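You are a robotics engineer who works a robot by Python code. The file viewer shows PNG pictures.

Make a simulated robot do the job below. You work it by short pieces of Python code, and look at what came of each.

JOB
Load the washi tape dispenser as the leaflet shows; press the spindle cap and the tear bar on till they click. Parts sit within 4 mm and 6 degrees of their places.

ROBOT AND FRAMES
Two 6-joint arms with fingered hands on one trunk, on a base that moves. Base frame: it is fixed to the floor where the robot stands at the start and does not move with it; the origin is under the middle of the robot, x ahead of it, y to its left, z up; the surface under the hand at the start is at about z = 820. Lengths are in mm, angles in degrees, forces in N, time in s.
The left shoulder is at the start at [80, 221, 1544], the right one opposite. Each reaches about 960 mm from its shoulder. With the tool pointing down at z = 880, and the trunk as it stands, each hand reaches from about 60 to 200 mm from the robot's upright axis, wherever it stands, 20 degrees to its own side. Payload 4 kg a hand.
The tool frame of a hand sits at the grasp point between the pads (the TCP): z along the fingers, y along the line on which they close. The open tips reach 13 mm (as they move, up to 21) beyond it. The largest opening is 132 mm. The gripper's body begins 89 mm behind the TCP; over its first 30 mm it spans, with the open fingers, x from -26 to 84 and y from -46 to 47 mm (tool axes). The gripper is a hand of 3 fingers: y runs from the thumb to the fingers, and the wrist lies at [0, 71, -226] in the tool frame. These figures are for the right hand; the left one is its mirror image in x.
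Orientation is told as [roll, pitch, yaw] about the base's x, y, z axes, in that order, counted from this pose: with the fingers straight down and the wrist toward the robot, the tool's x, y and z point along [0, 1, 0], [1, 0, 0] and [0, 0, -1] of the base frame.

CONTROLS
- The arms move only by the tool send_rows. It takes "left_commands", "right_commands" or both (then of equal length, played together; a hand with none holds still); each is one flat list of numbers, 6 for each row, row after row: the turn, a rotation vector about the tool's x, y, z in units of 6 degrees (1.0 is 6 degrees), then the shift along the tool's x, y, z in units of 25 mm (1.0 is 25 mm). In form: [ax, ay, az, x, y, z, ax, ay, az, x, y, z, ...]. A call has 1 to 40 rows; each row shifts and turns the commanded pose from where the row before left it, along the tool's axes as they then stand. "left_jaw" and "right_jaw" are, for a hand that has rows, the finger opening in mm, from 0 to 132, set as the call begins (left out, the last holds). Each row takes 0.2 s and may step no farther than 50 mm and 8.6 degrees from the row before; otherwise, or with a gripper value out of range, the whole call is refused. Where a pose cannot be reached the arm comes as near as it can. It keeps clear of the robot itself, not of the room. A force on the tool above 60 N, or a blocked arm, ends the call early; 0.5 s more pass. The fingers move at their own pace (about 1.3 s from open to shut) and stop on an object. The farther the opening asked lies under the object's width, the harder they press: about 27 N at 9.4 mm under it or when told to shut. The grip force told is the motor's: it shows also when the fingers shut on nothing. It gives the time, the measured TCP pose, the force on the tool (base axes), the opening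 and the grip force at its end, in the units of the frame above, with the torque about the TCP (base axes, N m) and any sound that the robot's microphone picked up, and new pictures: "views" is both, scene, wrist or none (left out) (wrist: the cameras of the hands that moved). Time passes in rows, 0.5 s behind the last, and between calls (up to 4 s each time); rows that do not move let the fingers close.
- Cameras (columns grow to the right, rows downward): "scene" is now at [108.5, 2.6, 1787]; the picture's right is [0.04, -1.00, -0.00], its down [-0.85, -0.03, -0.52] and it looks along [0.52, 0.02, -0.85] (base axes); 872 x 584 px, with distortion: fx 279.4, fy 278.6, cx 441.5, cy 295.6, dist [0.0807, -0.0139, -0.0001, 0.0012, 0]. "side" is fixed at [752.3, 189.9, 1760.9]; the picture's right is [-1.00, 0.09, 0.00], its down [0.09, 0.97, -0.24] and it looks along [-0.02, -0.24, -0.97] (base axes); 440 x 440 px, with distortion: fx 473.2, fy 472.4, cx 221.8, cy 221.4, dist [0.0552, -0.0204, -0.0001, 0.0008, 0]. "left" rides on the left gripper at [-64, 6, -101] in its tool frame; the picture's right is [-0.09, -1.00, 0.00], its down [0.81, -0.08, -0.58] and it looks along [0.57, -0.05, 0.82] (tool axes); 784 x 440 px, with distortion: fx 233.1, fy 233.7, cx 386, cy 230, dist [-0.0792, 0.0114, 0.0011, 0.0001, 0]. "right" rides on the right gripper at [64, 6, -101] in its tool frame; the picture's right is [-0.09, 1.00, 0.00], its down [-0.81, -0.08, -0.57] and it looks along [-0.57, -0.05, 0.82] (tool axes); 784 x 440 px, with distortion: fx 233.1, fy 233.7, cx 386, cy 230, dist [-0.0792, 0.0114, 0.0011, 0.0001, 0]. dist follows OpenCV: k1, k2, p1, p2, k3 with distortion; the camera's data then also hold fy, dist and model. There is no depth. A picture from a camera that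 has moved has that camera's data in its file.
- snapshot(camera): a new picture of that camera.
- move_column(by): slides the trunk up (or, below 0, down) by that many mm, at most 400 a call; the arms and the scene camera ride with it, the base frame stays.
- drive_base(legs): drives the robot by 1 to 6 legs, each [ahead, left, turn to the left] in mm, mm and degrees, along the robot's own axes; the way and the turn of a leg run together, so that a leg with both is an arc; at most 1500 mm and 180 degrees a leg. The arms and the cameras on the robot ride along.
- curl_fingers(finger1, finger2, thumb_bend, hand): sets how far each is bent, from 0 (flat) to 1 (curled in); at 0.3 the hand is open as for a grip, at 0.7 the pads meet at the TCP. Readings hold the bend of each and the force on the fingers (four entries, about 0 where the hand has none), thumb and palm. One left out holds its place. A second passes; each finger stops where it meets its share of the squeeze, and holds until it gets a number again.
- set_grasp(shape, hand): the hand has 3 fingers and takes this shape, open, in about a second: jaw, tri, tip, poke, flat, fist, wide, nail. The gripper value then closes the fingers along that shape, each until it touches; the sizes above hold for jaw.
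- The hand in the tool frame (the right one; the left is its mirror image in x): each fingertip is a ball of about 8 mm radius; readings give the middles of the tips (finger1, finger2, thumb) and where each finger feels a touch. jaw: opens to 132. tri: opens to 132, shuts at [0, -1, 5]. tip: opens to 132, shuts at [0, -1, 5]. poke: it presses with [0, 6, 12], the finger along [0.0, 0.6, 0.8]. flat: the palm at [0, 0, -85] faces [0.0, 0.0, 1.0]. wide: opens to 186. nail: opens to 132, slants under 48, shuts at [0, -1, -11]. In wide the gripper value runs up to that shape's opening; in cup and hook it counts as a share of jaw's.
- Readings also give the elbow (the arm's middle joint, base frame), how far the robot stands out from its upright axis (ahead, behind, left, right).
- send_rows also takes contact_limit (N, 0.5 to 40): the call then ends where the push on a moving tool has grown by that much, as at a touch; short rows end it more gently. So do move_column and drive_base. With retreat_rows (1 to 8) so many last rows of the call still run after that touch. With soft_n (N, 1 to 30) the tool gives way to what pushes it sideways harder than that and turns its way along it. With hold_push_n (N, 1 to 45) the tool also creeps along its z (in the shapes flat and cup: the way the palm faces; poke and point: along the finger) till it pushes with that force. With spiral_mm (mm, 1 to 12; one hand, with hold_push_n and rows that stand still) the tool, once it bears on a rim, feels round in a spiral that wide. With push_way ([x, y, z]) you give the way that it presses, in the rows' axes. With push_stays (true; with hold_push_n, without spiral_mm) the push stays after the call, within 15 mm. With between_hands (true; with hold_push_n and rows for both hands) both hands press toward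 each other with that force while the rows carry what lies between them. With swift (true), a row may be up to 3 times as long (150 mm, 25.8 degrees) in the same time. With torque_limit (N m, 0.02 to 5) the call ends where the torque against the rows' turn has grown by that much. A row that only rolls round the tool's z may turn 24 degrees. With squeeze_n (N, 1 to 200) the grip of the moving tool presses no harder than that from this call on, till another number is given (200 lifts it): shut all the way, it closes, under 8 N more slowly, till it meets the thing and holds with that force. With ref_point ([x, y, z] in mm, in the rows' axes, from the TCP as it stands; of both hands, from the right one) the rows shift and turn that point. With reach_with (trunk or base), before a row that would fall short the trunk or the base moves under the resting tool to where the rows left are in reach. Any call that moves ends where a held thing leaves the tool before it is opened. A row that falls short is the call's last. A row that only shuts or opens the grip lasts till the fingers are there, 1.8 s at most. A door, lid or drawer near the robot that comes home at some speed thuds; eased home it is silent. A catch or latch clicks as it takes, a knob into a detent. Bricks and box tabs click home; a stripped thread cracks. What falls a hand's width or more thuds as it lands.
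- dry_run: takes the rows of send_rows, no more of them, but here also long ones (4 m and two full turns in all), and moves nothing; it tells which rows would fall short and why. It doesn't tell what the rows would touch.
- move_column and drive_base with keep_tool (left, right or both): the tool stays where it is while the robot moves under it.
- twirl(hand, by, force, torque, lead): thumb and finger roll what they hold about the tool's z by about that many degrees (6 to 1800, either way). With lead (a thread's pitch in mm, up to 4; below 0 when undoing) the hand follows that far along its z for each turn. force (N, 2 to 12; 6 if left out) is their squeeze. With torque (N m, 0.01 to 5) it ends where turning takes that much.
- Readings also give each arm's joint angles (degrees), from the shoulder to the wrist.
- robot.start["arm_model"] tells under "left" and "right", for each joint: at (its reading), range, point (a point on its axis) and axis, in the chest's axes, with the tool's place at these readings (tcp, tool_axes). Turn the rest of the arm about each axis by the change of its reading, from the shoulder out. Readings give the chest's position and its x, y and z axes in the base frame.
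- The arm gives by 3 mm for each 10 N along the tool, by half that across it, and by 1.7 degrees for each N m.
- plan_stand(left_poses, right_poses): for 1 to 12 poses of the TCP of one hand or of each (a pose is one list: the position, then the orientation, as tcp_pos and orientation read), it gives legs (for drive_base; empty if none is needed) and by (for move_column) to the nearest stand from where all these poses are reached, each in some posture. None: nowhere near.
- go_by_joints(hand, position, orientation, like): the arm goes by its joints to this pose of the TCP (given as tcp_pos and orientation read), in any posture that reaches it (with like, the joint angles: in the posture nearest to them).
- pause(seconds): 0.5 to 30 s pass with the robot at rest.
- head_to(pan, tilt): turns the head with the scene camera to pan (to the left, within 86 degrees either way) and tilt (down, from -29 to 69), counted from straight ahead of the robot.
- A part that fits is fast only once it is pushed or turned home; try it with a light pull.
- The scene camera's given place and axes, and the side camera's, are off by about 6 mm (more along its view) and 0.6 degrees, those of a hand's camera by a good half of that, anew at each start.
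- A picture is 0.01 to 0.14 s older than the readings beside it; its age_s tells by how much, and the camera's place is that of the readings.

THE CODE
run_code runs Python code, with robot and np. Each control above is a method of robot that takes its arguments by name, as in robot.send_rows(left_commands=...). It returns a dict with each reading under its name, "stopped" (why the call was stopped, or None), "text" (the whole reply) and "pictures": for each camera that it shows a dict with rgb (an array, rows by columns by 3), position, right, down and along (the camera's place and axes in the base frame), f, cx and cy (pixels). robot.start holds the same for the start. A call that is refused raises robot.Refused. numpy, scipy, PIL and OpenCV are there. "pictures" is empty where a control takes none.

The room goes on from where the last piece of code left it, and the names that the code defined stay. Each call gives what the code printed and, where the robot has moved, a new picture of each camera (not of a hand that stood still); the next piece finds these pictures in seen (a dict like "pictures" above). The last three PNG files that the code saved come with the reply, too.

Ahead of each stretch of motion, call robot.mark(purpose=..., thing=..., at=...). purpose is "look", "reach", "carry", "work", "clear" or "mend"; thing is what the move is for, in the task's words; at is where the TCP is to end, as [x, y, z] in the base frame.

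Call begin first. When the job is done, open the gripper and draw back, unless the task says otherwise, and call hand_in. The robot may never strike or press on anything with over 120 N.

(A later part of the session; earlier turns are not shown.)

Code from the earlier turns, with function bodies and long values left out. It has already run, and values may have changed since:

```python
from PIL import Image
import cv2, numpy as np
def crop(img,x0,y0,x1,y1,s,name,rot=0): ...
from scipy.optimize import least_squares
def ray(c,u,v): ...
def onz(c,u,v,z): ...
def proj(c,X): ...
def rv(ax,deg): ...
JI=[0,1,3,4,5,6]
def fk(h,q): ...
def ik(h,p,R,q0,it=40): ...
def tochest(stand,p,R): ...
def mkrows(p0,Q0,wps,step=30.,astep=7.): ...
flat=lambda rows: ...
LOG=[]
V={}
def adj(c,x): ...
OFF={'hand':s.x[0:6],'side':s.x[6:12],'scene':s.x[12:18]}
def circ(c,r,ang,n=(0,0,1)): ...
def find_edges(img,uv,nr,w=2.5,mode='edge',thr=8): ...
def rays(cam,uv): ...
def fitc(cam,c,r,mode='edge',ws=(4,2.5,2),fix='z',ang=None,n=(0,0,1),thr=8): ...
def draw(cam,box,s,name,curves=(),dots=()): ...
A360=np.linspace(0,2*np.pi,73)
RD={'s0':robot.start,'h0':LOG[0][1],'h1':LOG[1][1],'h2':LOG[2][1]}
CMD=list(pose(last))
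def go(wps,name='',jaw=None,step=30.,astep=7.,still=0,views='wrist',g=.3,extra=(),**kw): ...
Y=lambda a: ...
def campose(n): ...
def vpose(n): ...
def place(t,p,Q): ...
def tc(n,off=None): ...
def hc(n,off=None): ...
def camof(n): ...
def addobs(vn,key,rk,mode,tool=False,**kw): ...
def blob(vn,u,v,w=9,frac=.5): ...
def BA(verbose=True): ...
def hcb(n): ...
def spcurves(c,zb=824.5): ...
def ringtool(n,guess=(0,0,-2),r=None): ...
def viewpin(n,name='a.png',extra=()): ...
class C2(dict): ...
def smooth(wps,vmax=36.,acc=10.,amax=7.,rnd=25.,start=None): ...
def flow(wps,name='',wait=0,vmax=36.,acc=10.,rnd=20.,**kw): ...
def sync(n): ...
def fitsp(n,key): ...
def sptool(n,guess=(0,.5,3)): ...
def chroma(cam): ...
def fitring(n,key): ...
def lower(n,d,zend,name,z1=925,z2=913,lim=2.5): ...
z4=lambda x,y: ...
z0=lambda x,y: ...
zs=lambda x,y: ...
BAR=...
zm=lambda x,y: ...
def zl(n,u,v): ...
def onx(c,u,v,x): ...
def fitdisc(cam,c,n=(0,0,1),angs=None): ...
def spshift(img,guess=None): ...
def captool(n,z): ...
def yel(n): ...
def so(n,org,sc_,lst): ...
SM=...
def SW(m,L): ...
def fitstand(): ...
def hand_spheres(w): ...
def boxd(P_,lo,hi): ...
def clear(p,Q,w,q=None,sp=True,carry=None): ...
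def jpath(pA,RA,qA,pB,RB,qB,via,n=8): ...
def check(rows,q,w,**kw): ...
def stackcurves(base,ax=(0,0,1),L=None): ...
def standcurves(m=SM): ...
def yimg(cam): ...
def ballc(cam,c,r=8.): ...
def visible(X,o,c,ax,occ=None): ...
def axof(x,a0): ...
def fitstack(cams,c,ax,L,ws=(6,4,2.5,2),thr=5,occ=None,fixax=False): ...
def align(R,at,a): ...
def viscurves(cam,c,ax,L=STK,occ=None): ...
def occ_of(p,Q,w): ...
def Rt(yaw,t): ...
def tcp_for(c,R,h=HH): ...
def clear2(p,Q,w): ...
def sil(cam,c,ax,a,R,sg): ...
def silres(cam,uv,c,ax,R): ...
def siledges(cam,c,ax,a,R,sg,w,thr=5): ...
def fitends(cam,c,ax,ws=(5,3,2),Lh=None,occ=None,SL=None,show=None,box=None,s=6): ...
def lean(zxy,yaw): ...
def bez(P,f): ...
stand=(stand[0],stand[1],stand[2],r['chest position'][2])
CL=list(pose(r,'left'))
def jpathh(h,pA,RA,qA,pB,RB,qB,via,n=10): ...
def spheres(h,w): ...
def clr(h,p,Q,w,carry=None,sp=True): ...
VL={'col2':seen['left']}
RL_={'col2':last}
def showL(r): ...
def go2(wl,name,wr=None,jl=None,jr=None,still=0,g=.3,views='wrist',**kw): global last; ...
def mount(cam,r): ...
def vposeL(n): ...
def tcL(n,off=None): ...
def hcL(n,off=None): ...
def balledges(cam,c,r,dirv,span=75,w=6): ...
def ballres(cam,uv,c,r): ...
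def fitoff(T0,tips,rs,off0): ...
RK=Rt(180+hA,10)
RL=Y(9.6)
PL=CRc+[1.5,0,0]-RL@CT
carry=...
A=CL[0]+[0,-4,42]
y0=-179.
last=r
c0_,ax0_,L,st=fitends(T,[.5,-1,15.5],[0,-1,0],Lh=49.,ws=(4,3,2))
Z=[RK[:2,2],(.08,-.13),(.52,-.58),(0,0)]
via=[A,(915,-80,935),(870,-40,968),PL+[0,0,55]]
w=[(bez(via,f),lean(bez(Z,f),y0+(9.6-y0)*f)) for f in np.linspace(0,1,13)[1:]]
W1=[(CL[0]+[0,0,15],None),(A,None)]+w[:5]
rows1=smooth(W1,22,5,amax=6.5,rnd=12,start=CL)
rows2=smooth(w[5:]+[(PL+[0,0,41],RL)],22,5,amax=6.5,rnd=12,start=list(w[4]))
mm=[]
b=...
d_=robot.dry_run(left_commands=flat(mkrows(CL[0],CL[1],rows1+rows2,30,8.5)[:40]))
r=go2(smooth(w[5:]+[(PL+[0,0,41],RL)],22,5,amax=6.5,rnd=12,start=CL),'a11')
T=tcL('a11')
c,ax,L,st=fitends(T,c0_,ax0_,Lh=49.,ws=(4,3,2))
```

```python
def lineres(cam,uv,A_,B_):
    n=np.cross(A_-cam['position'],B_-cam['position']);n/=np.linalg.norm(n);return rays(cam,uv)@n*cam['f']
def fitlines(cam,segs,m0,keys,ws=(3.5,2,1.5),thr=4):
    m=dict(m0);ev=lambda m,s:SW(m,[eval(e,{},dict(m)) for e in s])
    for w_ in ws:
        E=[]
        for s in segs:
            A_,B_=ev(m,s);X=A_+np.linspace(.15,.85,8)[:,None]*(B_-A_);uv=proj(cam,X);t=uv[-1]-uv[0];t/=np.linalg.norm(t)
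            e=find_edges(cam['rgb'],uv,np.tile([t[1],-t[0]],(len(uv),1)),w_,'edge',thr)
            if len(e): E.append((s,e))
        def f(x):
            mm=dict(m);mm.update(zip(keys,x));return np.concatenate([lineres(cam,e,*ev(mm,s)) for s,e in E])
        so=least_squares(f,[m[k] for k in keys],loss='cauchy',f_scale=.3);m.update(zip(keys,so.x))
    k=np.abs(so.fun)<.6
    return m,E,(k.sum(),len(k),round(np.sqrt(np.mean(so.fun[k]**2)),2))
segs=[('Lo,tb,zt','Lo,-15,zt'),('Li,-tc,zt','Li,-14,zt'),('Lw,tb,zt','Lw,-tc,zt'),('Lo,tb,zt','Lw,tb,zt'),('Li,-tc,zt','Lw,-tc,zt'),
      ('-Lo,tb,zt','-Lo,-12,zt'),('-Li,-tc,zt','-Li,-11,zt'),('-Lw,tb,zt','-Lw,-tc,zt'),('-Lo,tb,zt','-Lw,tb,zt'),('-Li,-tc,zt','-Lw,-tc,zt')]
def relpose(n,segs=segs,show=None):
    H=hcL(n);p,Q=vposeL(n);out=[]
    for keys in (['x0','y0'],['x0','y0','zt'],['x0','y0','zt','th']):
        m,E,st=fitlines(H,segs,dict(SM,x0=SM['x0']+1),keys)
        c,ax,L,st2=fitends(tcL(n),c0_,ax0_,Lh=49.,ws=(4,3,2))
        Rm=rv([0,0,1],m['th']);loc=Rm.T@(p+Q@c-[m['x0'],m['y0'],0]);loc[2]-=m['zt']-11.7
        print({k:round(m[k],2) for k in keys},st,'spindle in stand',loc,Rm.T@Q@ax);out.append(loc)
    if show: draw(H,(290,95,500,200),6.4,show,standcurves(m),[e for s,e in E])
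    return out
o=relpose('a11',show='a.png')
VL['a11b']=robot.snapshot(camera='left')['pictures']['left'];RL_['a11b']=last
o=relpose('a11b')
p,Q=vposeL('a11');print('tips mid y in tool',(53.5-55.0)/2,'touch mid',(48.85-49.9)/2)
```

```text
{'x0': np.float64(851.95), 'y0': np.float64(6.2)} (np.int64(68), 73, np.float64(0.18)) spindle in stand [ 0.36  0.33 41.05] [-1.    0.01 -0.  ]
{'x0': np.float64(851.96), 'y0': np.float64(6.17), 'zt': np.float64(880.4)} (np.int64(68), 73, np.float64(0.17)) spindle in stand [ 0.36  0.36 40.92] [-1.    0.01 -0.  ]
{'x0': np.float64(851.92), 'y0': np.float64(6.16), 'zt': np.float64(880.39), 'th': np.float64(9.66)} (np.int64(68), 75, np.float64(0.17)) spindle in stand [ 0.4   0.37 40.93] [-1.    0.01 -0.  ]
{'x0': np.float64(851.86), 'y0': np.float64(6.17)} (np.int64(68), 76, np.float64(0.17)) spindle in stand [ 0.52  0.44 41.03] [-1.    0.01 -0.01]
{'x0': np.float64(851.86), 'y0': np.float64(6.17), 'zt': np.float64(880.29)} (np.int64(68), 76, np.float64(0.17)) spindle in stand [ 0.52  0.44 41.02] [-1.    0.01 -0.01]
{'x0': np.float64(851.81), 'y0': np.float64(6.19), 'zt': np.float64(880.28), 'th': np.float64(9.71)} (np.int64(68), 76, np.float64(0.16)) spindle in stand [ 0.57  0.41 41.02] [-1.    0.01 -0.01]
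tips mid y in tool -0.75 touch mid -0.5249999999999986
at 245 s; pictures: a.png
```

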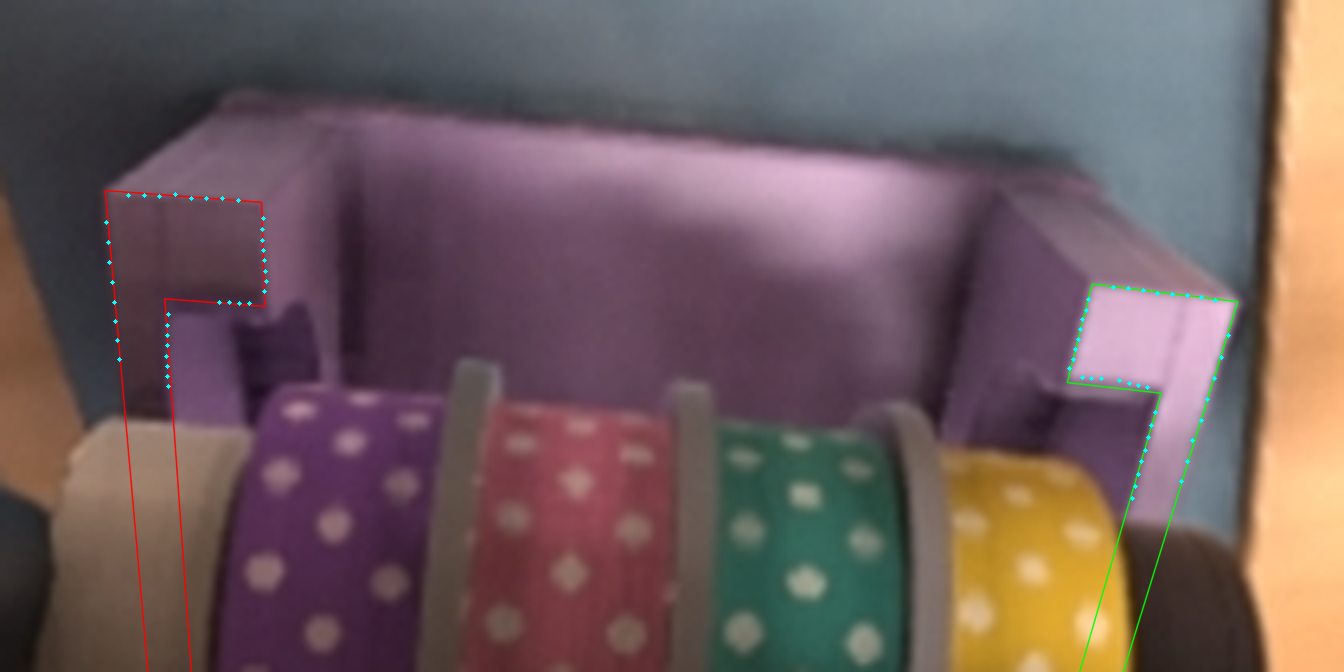

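```python
Rm=rv([0,0,1],SM['th']);P0=CL[0]+Rm@np.array([-.45,-.4,0])
robot.mark(purpose='carry',thing='loaded spindle',at=(P0-[0,0,31]).tolist())
r=go2([(P0-[0,0,4],None,4.),(P0-[0,0,12],None,4.),(P0-[0,0,28],None,5.),(P0-[0,0,31.3],None,2.)],'d10',contact_limit=3)
print(RL_['a11']['left_tcp_pos'][2]-r['left_tcp_pos'][2])
try: o=relpose('d10',[s for i,s in enumerate(segs) if i not in (1,6)],'a.png')
except Exception as e: print(e)
crop(VL['d10']['rgb'],230,80,550,290,4.2,'b.png')
```

```text
t 247.5 stop None heard None | L pos [853.1, 4.6, 892.9] ori [0.0, -0.2, 9.6] F [0.3, 0.9, -0.5] None T [-0.02, 0.02, 0.05] w 92.3 gf 24.0
  tips [[-11.5, 53.4, 4.9], [12.1, 53.6, 5.3], [-0.3, -55.0, 4.4]] ff [12.1, 12.1, 0.0, 0.0, 24.2, 0.0] touch [[-11.2, 48.8, 5.1], [12.0, 49.0, 5.2], [1.3, -49.6, 3.6]] q [-17.9, 33.8, 0.0, 41.7, 29.8, -102.1, 48.7] chest [334.1, 202.2, 1534.4]
  err left [-0.03 -1.35 -0.26] [-0.01 -0.14 -0.  ]
31.0
{'x0': np.float64(851.74), 'y0': np.float64(5.35)} (np.int64(34), 62, np.float64(0.28)) spindle in stand [ 0.33 -0.13  9.38] [-1.    0.01 -0.01]
{'x0': np.float64(851.51), 'y0': np.float64(5.35), 'zt': np.float64(879.53)} (np.int64(48), 58, np.float64(0.23)) spindle in stand [ 0.56 -0.17 10.12] [-1.    0.01 -0.01]
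{'x0': np.float64(851.33), 'y0': np.float64(5.43), 'zt': np.float64(879.52), 'th': np.float64(9.9)} (np.int64(52), 64, np.float64(0.19)) spindle in stand [ 0.71 -0.29 10.13] [-1.    0.01 -0.01]
at 248 s; pictures: scene, left, side, a.png, b.png
```

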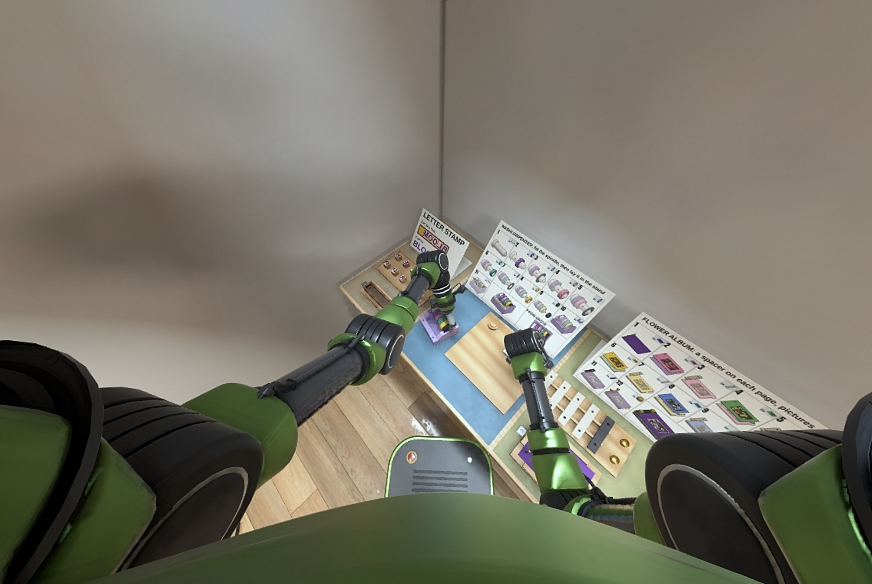

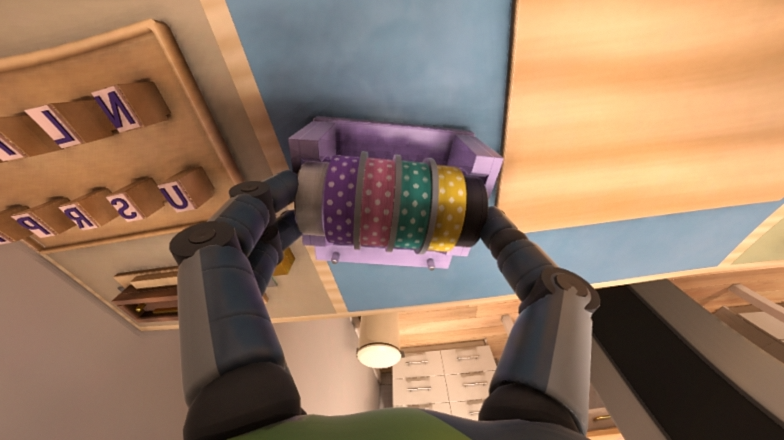

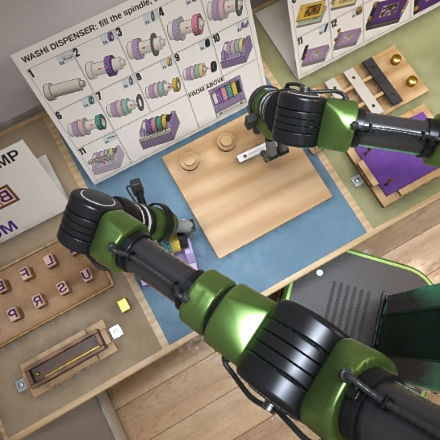

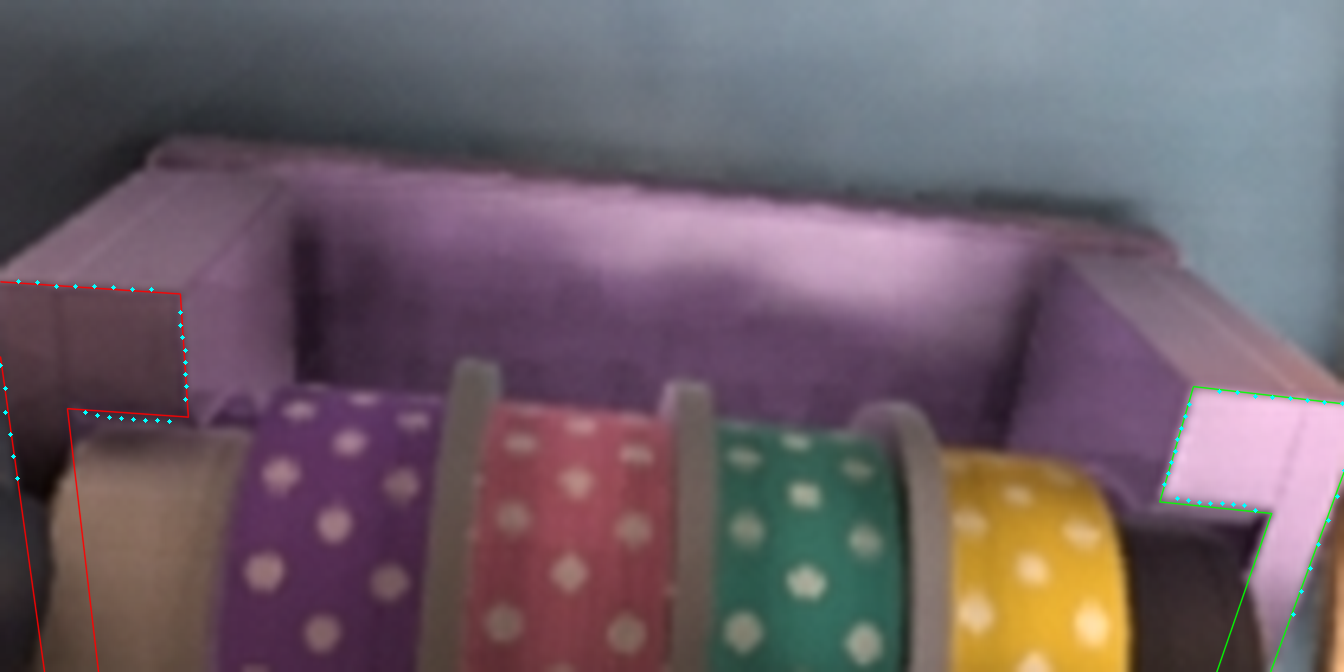

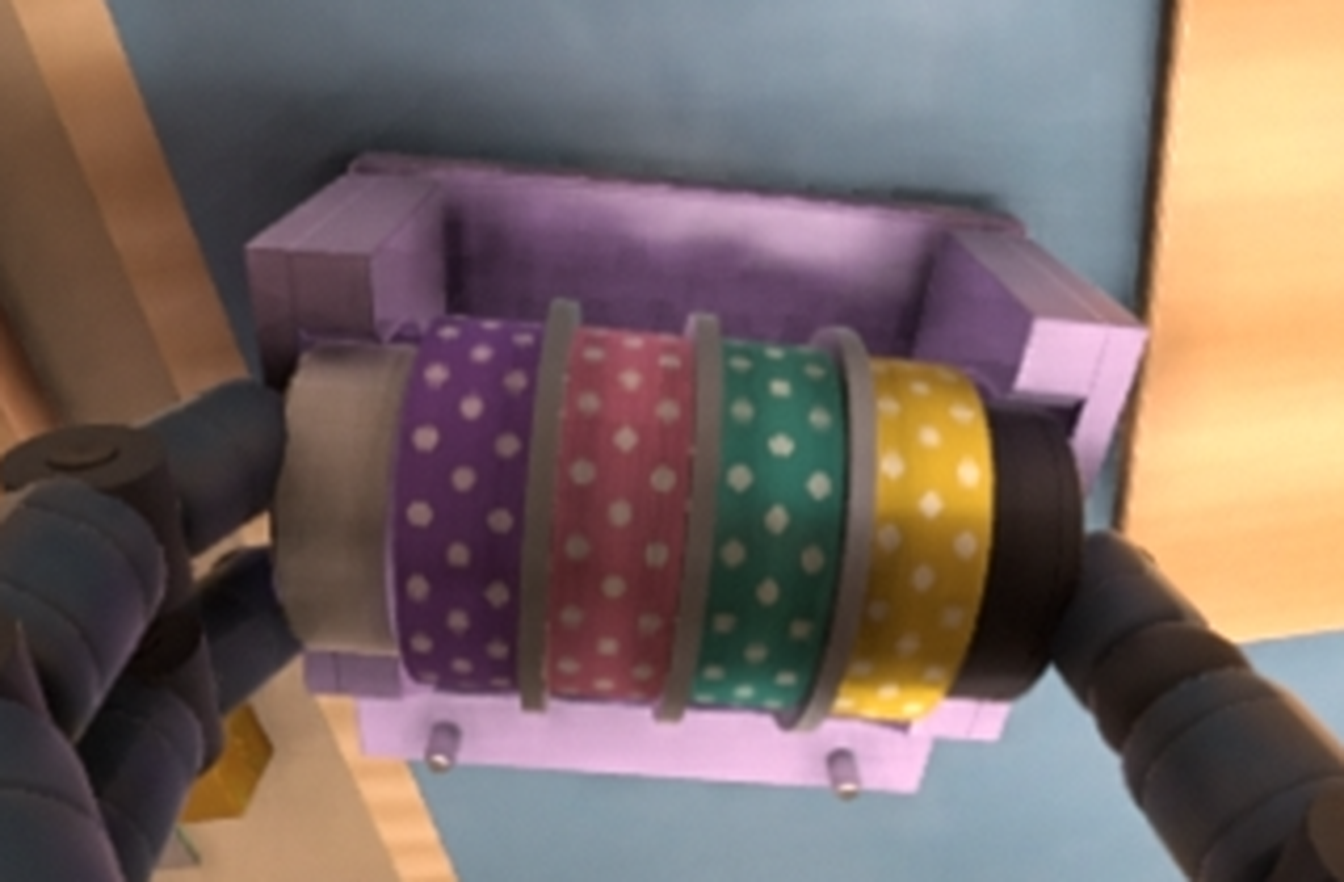

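```python
robot.mark(purpose='clear',thing='loaded spindle',at=(CL[0]+[0,0,30]).tolist())
P0=CL[0].copy()
r=go2([(P0,None)]*3+[(P0+[0,0,5],None),(P0+[0,0,17],None),(P0+[0,0,28],None)],'r11',jl=108)
H=hcL('r11');m,E,st=fitlines(H,segs,dict(SM,x0=851.7,y0=5.8),['x0','y0','zt','th']);print({k:round(m[k],2) for k in ['x0','y0','zt','th']},st)
cs=np.ravel(SW(m,[0,0,m['zt']-11.7]));aS=-rv([0,0,1],m['th'])[:,0]
LS=[(-34.2,24.7),(-19.3,28),(-16.3,28),(-1.5,28),(1.5,28),(16.3,28),(19.3,28),(34.2,24.7)]
draw(H,(270,85,520,255),5.4,'a.png',standcurves(m),viscurves(H,cs,aS,LS+[(48.5,20.5),(-48.5,20.5)]))
```

```text
t 250.2 stop None heard None | L pos [852.5, 7.4, 923.2] ori [0.0, -0.2, 9.6] F [0.0, -0.8, 0.3] None T [0.01, 0.01, 0.0] w 108.0 gf 0.0
  tips [[-12.1, 60.8, 5.7], [12.3, 61.4, 5.1], [-0.3, -62.5, 4.1]] ff [0.0, 0.0, 0.0, 0.0, 0.0, 0.0] touch None q [-17.9, 31.3, 0.0, 51.0, 30.7, -108.0, 52.2] chest [333.9, 202.3, 1534.4]
  err left [-0.62  1.86  2.12] [-0.  -0.1 -0. ]
{'x0': np.float64(852.08), 'y0': np.float64(6.37), 'zt': np.float64(880.92), 'th': np.float64(9.55)} (np.int64(68), 77, np.float64(0.21))
at 250 s; pictures: scene, left, side, a.png
```

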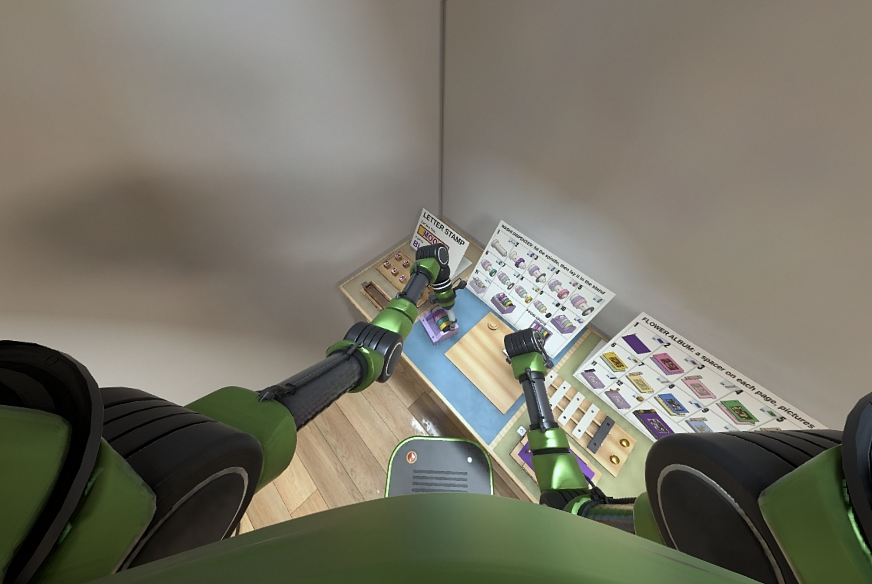

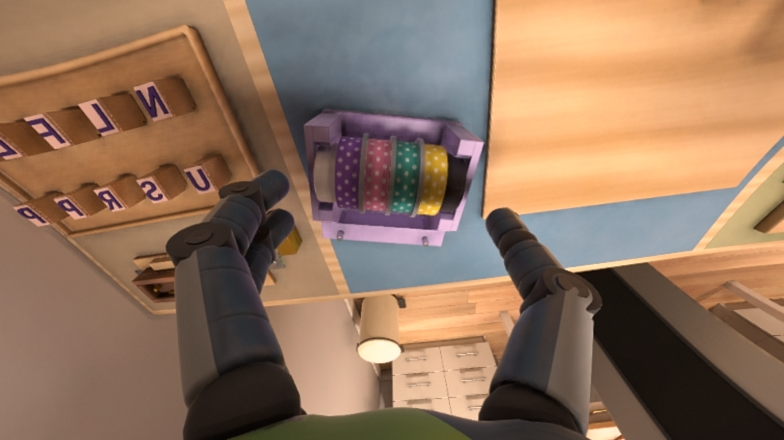

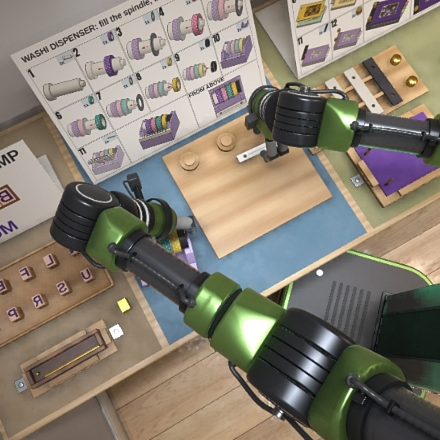

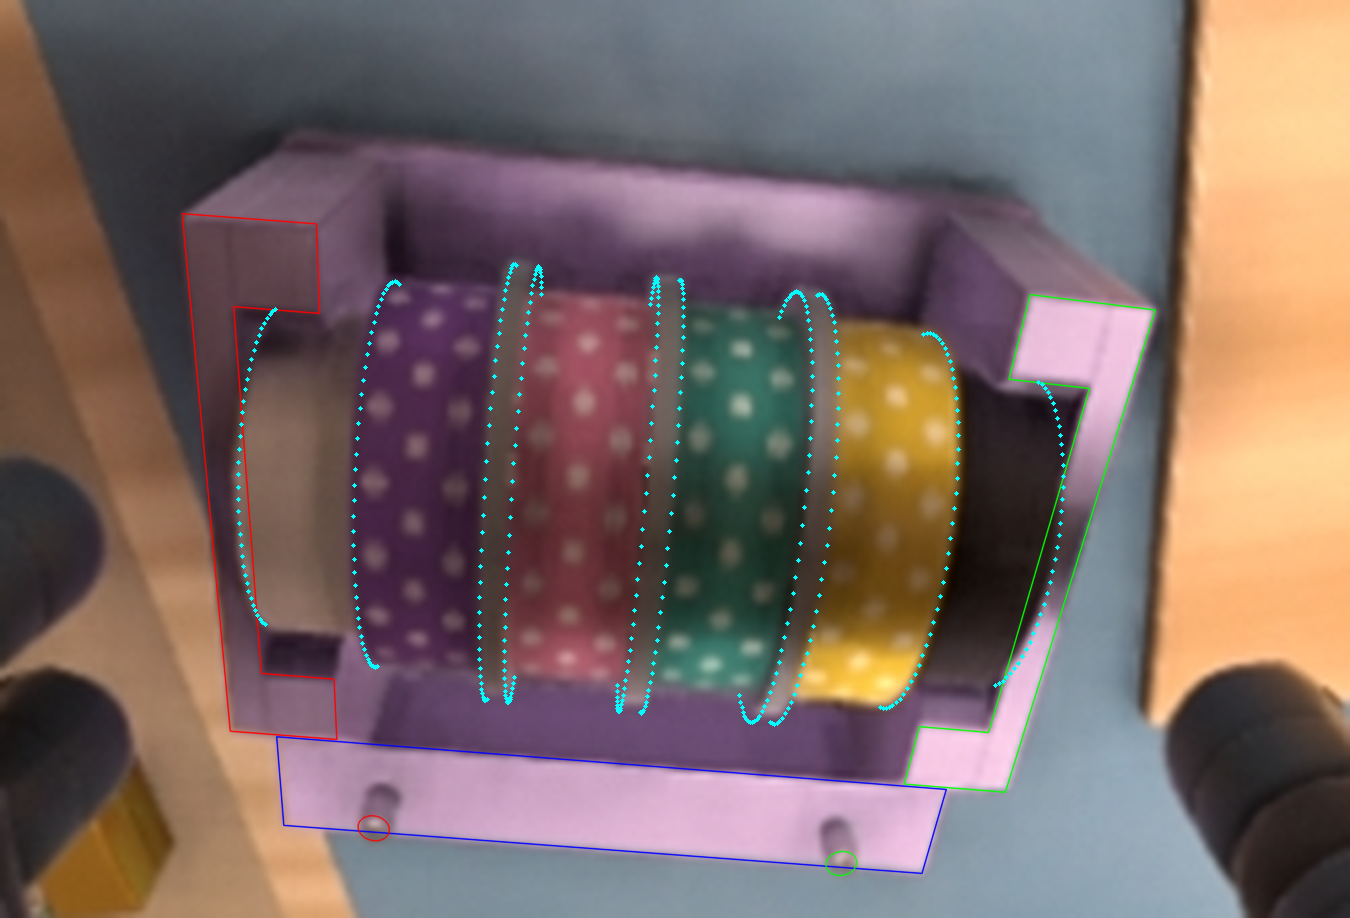

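```python
V['b1']=robot.snapshot(camera='right')['pictures']['right'];RD['b1']=last
T=tc('m1')
def onx(cam,u,v,x=0):
    o,d=ray(cam,u,v);t=(x-o[0])/d[0];return o+d*t,t
for nm,uv in [('DIP',(150+425/2.2,530/2.2)),('PIP',(150+255/2.2,600/2.2))]: print('shut',nm,onx(T,*uv),onx(T,*uv,x=9))
T=tc('b1');crop(V['b1']['rgb'],190,180,380,340,6,'a.png')
H=hc('b1');print(vpose('b1')[0])
bc=[np.array([BAR[k][0] for k in 'ABCDA'])]+[circ(BAR[k][0],3.5,A360) for k in ('h1','h2')]
draw(H,(340,80,440,270),6,'b.png',bc)
crop(V['b1']['rgb'],340,80,440,270,6,'c.png')
```

```text
shut DIP (array([  0.  , -20.57, -14.68]), np.float64(108.67996521934926)) (array([  9.  , -16.96, -26.6 ]), np.float64(93.30983577649359))
shut PIP (array([  0.  , -50.49, -32.54]), np.float64(107.4334427579541)) (array([  9.  , -42.65, -41.94]), np.float64(92.23960350387794))
[ 633.09 -182.24  882.59]
at 250 s; pictures: a.png, b.png, c.png
```

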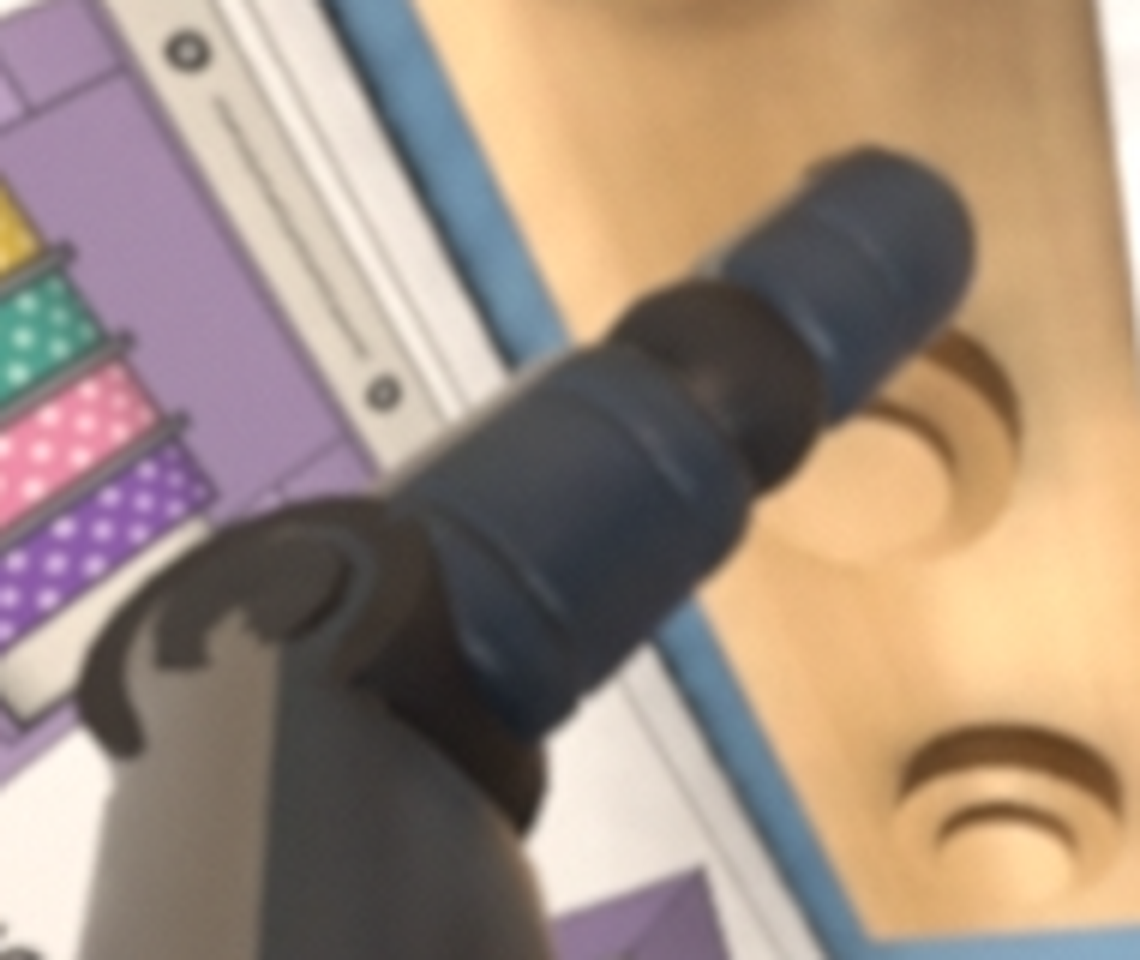

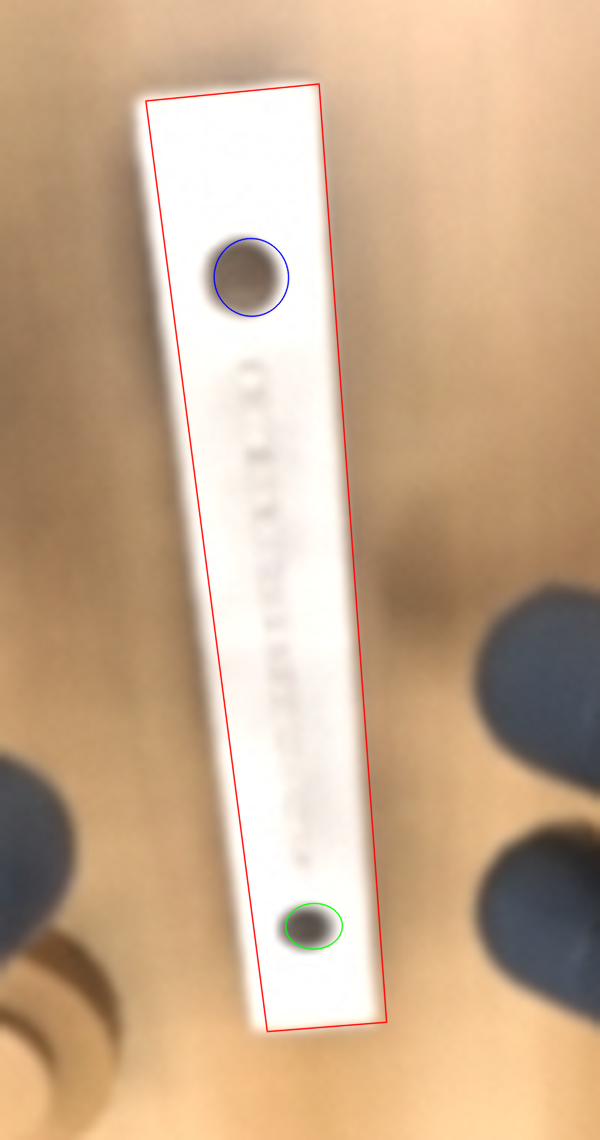

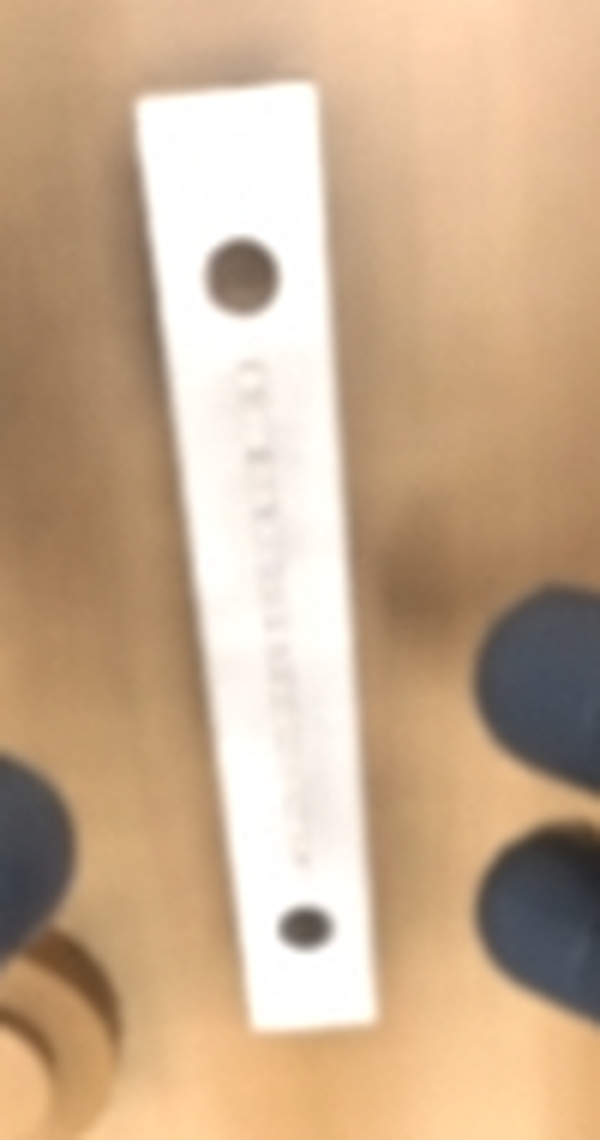

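```python
def pinview(H,m,sg,s=22,half=16):
    c=np.ravel(SW(m,[sg*m['sp'],m['tp'],m['zf']]));u,v=proj(H,(c+[0,0,4])[None])[0].astype(int)
    cur=[circ(c,2.6,A360),circ(c+[0,0,m['zp']-m['zf']],1.5,A360),standcurves(m)[2]]
    ed=[np.linspace(*SW(m,[[-54,m[k],m['zf']],[54,m[k],m['zf']]]),20) for k in ('t1','t2')]
    return draw(H,(u-half,v-half,u+half,v+half),s,None,cur[:2]+ed)
fw=[('45,t2,zf','-45,t2,zf'),('35,t1,zf','-35,t1,zf')]
ims=[]
H=hcL('r11');m1_,E,st=fitlines(H,segs+fw,dict(SM,x0=852,y0=6.3),['x0','y0','th']);print({k:round(m1_[k],2) for k in ['x0','y0','th']},st)
ims+= [pinview(H,m1_,1,14),pinview(H,m1_,-1,14)]
H=hc('f2');m2_,E,st=fitlines(H,segs+fw,dict(SM,x0=851.5),['x0','y0','th']);print({k:round(m2_[k],2) for k in ['x0','y0','th']},st)
ims+= [pinview(H,m2_,1,14)]
H=hcL('l3');sg3=[('50,t2,zf','-10,t2,zf'),('35,t1,zf','-10,t1,zf'),('Lo,tb,zt','Lo,tf,zt'),('Li,-tc,zt','Li,tc,zt'),('Lo,t1,zf','Lo,t2,zf'),('Lo,tb,zt','Lw,tb,zt')]
m3_,E,st=fitlines(H,sg3,dict(SM,x0=852),['x0','y0','th'],ws=(6,3,2));print({k:round(m3_[k],2) for k in ['x0','y0','th']},st)
ims+= [pinview(H,m3_,1,9.334,24)[:448,:448]]
H=hcL('d10');m4_,E,st=fitlines(H,[s for i,s in enumerate(segs) if i not in (1,6)]+fw[:1],dict(SM,x0=851.6,y0=5.5),['x0','y0','th','zt']);print({k:round(m4_[k],2) for k in ['x0','y0','th','zt']},st)
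m4_['zf']+=m4_['zt']-SM['zt'];m4_['zp']+=m4_['zt']-SM['zt']
ims+= [pinview(H,m4_,1,14),pinview(H,m4_,-1,14)]
Image.fromarray(np.vstack([np.hstack(ims[:3]),np.hstack(ims[3:])])).save('a.png')
```

```text
{'x0': np.float64(851.89), 'y0': np.float64(6.49), 'th': np.float64(9.63)} (np.int64(81), 94, np.float64(0.28))
{'x0': np.float64(851.95), 'y0': np.float64(6.23), 'th': np.float64(9.89)} (np.int64(62), 85, np.float64(0.25))
{'x0': np.float64(849.54), 'y0': np.float64(6.45), 'th': np.float64(10.21)} (np.int64(38), 44, np.float64(0.25))
{'x0': np.float64(851.34), 'y0': np.float64(5.41), 'th': np.float64(9.9), 'zt': np.float64(879.53)} (np.int64(53), 68, np.float64(0.2))
at 250 s; pictures: a.png
```

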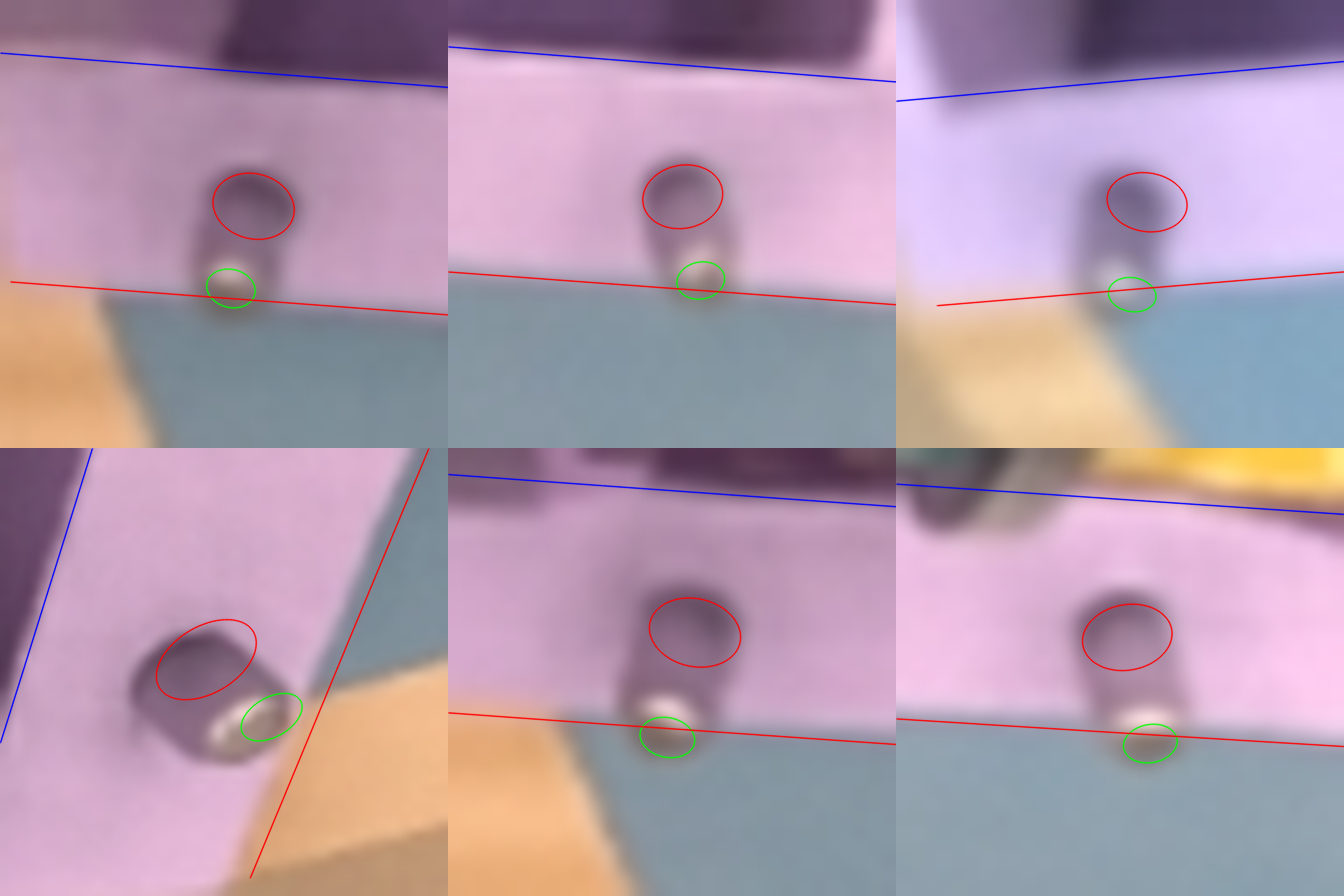

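```python
SM.update(x0=851.8,y0=6.3,th=9.7)
Rm=rv([0,0,1],SM['th'])
H=hc('b1');hs=[]
for k in ('h2','h1'):
    c,r_,uv,rms=fitc(H,BAR[k][0]*[1,1,0]+[0,0,842],3.3,ws=(3,2,1.5),fix='z');print(k,c,r_,rms,len(uv));hs.append(c)
BCm=(hs[0]+hs[1])/2;db=hs[1]-hs[0];hB=np.degrees(np.arctan2(db[1],db[0]));print(BCm,hB,np.linalg.norm(db));db/=np.linalg.norm(db)
GB=np.r_[(BCm+db*8.9)[:2],843.7];RB=Y(hB+90);PB=np.ravel(SW(SM,[8.9,59.8,871.4]));RPB=Y(SM['th']+90);print(GB,PB)
def armpts(h,p,Q,q0):
    q,ok,m=ik(h,*tochest(stand,p,Q),q0);x,R,ps,ax=fk(h,q);Qz=rv([0,0,1],stand[2])
    Wd=lambda v:Qz@(np.array(v)+[5,0,0])+[stand[0],stand[1],stand[3]]
    S=[np.r_[Wd(ps[0])*(1-f)+Wd(ps[2])*f,60] for f in np.linspace(0,1,8)]+[np.r_[Wd(ps[2])*(1-f)+Wd(ps[4])*f,60] for f in np.linspace(0,1,8)]
    Hs=spheres(h,60);return np.vstack([S,np.c_[p+Hs[:,:3]@Q.T,Hs[:,3]]]),q,ok,m.min()
def gap(A_,B_): return (np.linalg.norm(A_[:,None,:3]-B_[None,:,:3],axis=2)-A_[:,3][:,None]-B_[:,3]).min()
qr=np.array(last['right_joint angles'])[JI];ql=np.array(last['left_joint angles'])[JI]
RS_=[armpts('right',PB+np.array(d_),RPB,[-40,28,50,-40,-85,-75])[0] for d_ in [(0,0,0),(-2,13,25),(-30,30,70)]]
for P,yw,ln in [((890,260,980),10,(.4,0)),((920,260,980),10,(.4,0)),((900,300,980),20,(.4,0)),((940,280,970),20,(.4,0)),((880,340,970),25,(.45,0.05))]:
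    Q_=lean(np.array(ln),yw);S,q,ok,m=armpts('left',np.array(P,float),Q_,ql)
    wall=(np.array([1200,0])-S[:,:2])@np.array([np.cos(np.radians(23.5)),np.sin(np.radians(23.5))])-S[:,3]
    print(P,np.round(q),ok,round(m),[round(gap(S,x)) for x in RS_],'wall',round(wall.min()))
S_=adj(seen['side'],OFF['side']);print(onz(S_,45,418,821),onz(S_,5,330,821))
Hl=hcL('col2');print('table edge at wall',onz(Hl,437,283,821),onz(Hl,293,70,821))
```

```text
h2 [ 598.65 -196.44  842.  ] 3.4040942341632445 0.06018669503557948 48
h1 [ 669.89 -169.48  842.  ] 3.1482578374813683 0.05876297696600025 48
[ 634.27 -182.96  842.  ] 20.72288658779756 76.17069318962719
[ 642.6  -179.81  843.7 ] [850.5   66.74 871.4 ]
(890, 260, 980) [   6.    2.  103.   12. -118.   30.] True -3 [-16, -14, -4] wall 133
(920, 260, 980) [   7.    6.   98.   12. -118.   28.] True -3 [1, 4, 9] wall 105
(900, 300, 980) [  13.    1.  104.   17. -117.   32.] True -2 [31, 27, 40] wall 108
(940, 280, 970) [  12.    7.   95.   17. -114.   33.] True 1 [41, 34, 38] wall 79
(880, 340, 970) [  18.   -5.  109.   15. -112.   31.] True 3 [62, 56, 68] wall 113
[1090.52  303.74  821.  ] [1166.63  137.36  821.  ]
table edge at wall [1155.79  339.18  821.  ] [1308.68  -12.91  821.  ]
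at 250 s; pictures: none, as the robot has not moved
```

```python
nW=np.array([np.cos(np.radians(23.5)),np.sin(np.radians(23.5))])
for P,yw,ln in [((1000,260,990),15,(.48,0)),((1040,220,990),10,(.48,-.05)),((980,300,990),20,(.48,0)),((1020,280,990),15,(.48,0)),((1060,200,1000),5,(.48,-.1))]:
    Q_=lean(np.array(ln),yw);S,q,ok,m=armpts('left',np.array(P,float),Q_,ql)
    wall=(np.array([1156,339])-S[:,:2])@nW-S[:,3]
    print(P,np.round(q),ok,round(m),[round(gap(S,x)) for x in RS_],'wall',round(wall.min()))
PK=np.array([1010,275,990.]);RPK=lean(np.array([.48,0]),15)
wl,qa,qb=jpathh('left',CL[0],CL[1],ql,PK,RPK,[11,15,80,12,-108,25],[(880,60,985)])
rowsL=smooth(wl,40,10,amax=6.,rnd=15,start=CL);b=ql
for p_,Q_,_ in rowsL:
    b,ok,m=ik('left',*tochest(stand,p_,Q_),b);print(np.round(p_),ok,round(m.min()),clr('left',p_,Q_,108,sp=False))
print(robot.dry_run(left_commands=flat(mkrows(CL[0],CL[1],rowsL,30,8.5)))['text'])
```

```text
(1000, 260, 990) [   9.   15.   88.   12. -110.   29.] True 5 [49, 40, 28] wall 128
(1040, 220, 990) [   7.   22.   77.   12. -107.   25.] True 8 [56, 42, 13] wall 107
(980, 300, 990) [  15.   10.   94.   15. -111.   29.] True 4 [73, 62, 57] wall 131
(1020, 280, 990) [  12.   17.   85.   12. -110.   26.] True 5 [77, 68, 43] wall 102
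(1060, 200, 1000) [   6.   27.   72.   12. -107.   21.] True 8 [67, 43, 12] wall 96
[856.  11. 927.] True 7 {'leaf': 183, 'z': 913, 'stand': 32, 'xmax': 978}
[862.  23. 937.] True 6 {'leaf': 197, 'z': 920, 'stand': 40, 'xmax': 975}
[873.  44. 950.] True 4 {'leaf': 218, 'z': 929, 'stand': 49, 'xmax': 971}
[890.  74. 962.] True 3 {'leaf': 245, 'z': 938, 'stand': 65, 'xmax': 971}
[908. 104. 971.] True 2 {'leaf': 271, 'z': 943, 'stand': 78, 'xmax': 979}
[926. 135. 978.] True 2 {'leaf': 295, 'z': 946, 'stand': 90, 'xmax': 996}
[945. 166. 982.] True 2 {'leaf': 318, 'z': 948, 'stand': 105, 'xmax': 1014}
[963. 197. 986.] True 2 {'leaf': 340, 'z': 949, 'stand': 127, 'xmax': 1032}
[982. 228. 988.] True 3 {'leaf': 359, 'z': 949, 'stand': 154, 'xmax': 1050}
[996. 252. 989.] True 4 {'leaf': 372, 'z': 949, 'stand': 176, 'xmax': 1063}
[1005.  267.  990.] True 4 {'leaf': 381, 'z': 949, 'stand': 192, 'xmax': 1072}
[1010.  275.  990.] True 5 {'leaf': 385, 'z': 948, 'stand': 200, 'xmax': 1076}
every row is in reach
left fingertips at the last pose, as now bent (base frame): [[1067.0, 279.0, 1014.0], [1062.0, 303.0, 1012.0], [958.0, 259.0, 957.0]]
at 250 s; pictures: scene, side
```

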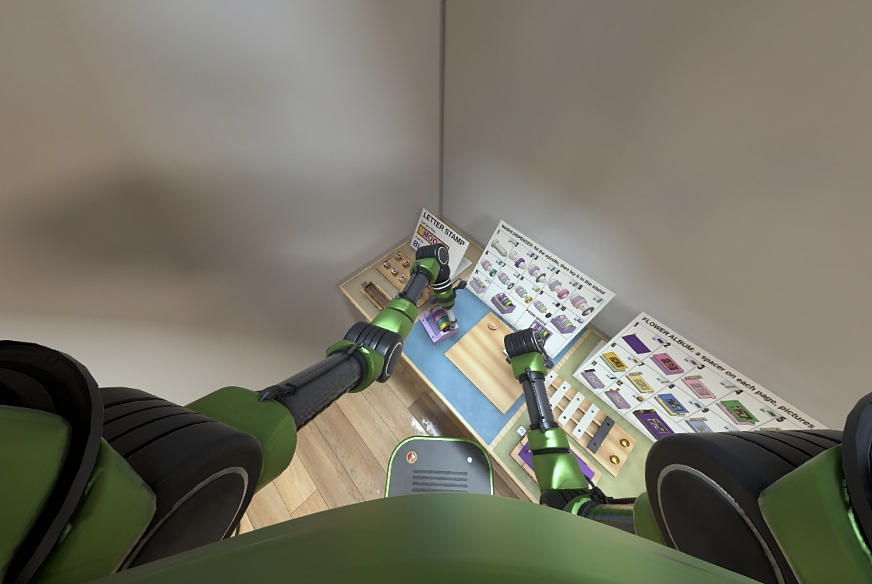

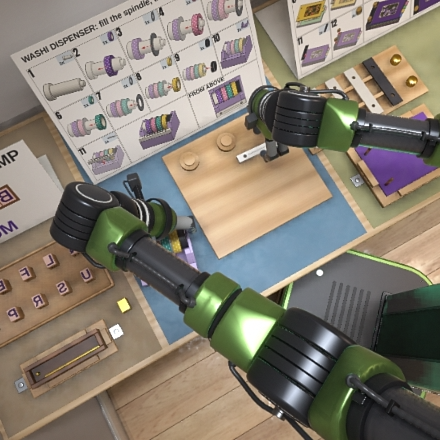

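```python
PK=np.array([1005,295,990.])
wl,qa,qb=jpathh('left',CL[0],CL[1],ql,PK,RPK,[11,15,80,12,-108,25],[(880,60,985)])
robot.mark(purpose='clear',thing='loaded spindle',at=PK.tolist())
r=go2(smooth(wl,40,10,amax=6.,rnd=15,start=CL),'park')
robot.mark(purpose='reach',thing='tear bar',at=GB.tolist())
p,Q=vpose('b1');tgt=CMD[0]+(GB-p);print(CMD[0],tgt)
P0=CMD[0].copy()
r=go([(P0+(tgt-P0)*[.45,.45,.22],RB),(P0+(tgt-P0)*[.9,.9,.55],RB),(P0+(tgt-P0)*[1,1,.83],RB),(tgt+[0,0,1.5],RB),(tgt,RB)],'b2',still=0)
p,Q=vpose('b2');print(p)
H=hc('b2');T=tc('b2');hs2=[]
for c in hs:
    c,r_,uv,rms=fitc(H,c,3.3,ws=(4,2,1.5),fix='z');print(c,r_,rms,len(uv),Q.T@(c-p));hs2.append(c)
draw(H,(300,80,480,320),4,'a.png',[circ(c,3.3,A360) for c in hs2])
```

```text
t 253.0 stop None heard None | L pos [1004.8, 295.6, 989.8] ori [-8.3, -27.3, 16.9] F [-0.2, 0.3, -0.4] None T [0.0, 0.0, -0.02] w 107.8 gf 0.0
  tips [[-12.1, 60.8, 5.7], [12.3, 61.4, 5.1], [-0.3, -62.5, 4.1]] ff [0.1, 0.1, 0.0, 0.1, 0.0, 0.0] touch None q [14.2, 14.3, 0.0, 88.9, 12.0, -112.0, 23.8] chest [334.8, 204.1, 1534.7]
  err left [-0.2  0.6 -0.2] [-0.3   0.25 -0.2 ]
[ 634.05 -182.19  883.52] [ 643.55 -179.77  844.63]
t 254.9 stop None | pos [645.5, -178.5, 843.4] ori [-0.2, -0.3, 110.9] F [0.1, -0.7, -0.2] T [0.0, 0.04, -0.02] w 33.8 gf 0.0
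  tips [[11.6, 24.5, 5.0], [-12.1, 24.5, 4.4], [-0.5, -26.5, 3.6]] ff [0.0, 0.0, 0.0, 0.0, 0.0, 0.1] q [-6.3, -10.1, 0.0, 91.7, -36.0, -60.3, -114.2] chest [334.7, 204.0, 1534.7]
  + right joints allow a turn about the tool's z of : [100.0, -40.0]
  err [ 1.95  1.27 -1.23] [ 0.35 -0.08  0.18]
[ 644.89 -178.4   842.97]
[ 599.74 -196.12  842.  ] 3.4588395106310816 0.083495376444656 48 [48.51 -0.48  0.72]
[ 670.14 -169.42  842.  ] 3.2564958562025996 0.1090501209997056 48 [-26.78  -0.6    1.1 ]
at 255 s; pictures: scene, right, left, side, a.png
```

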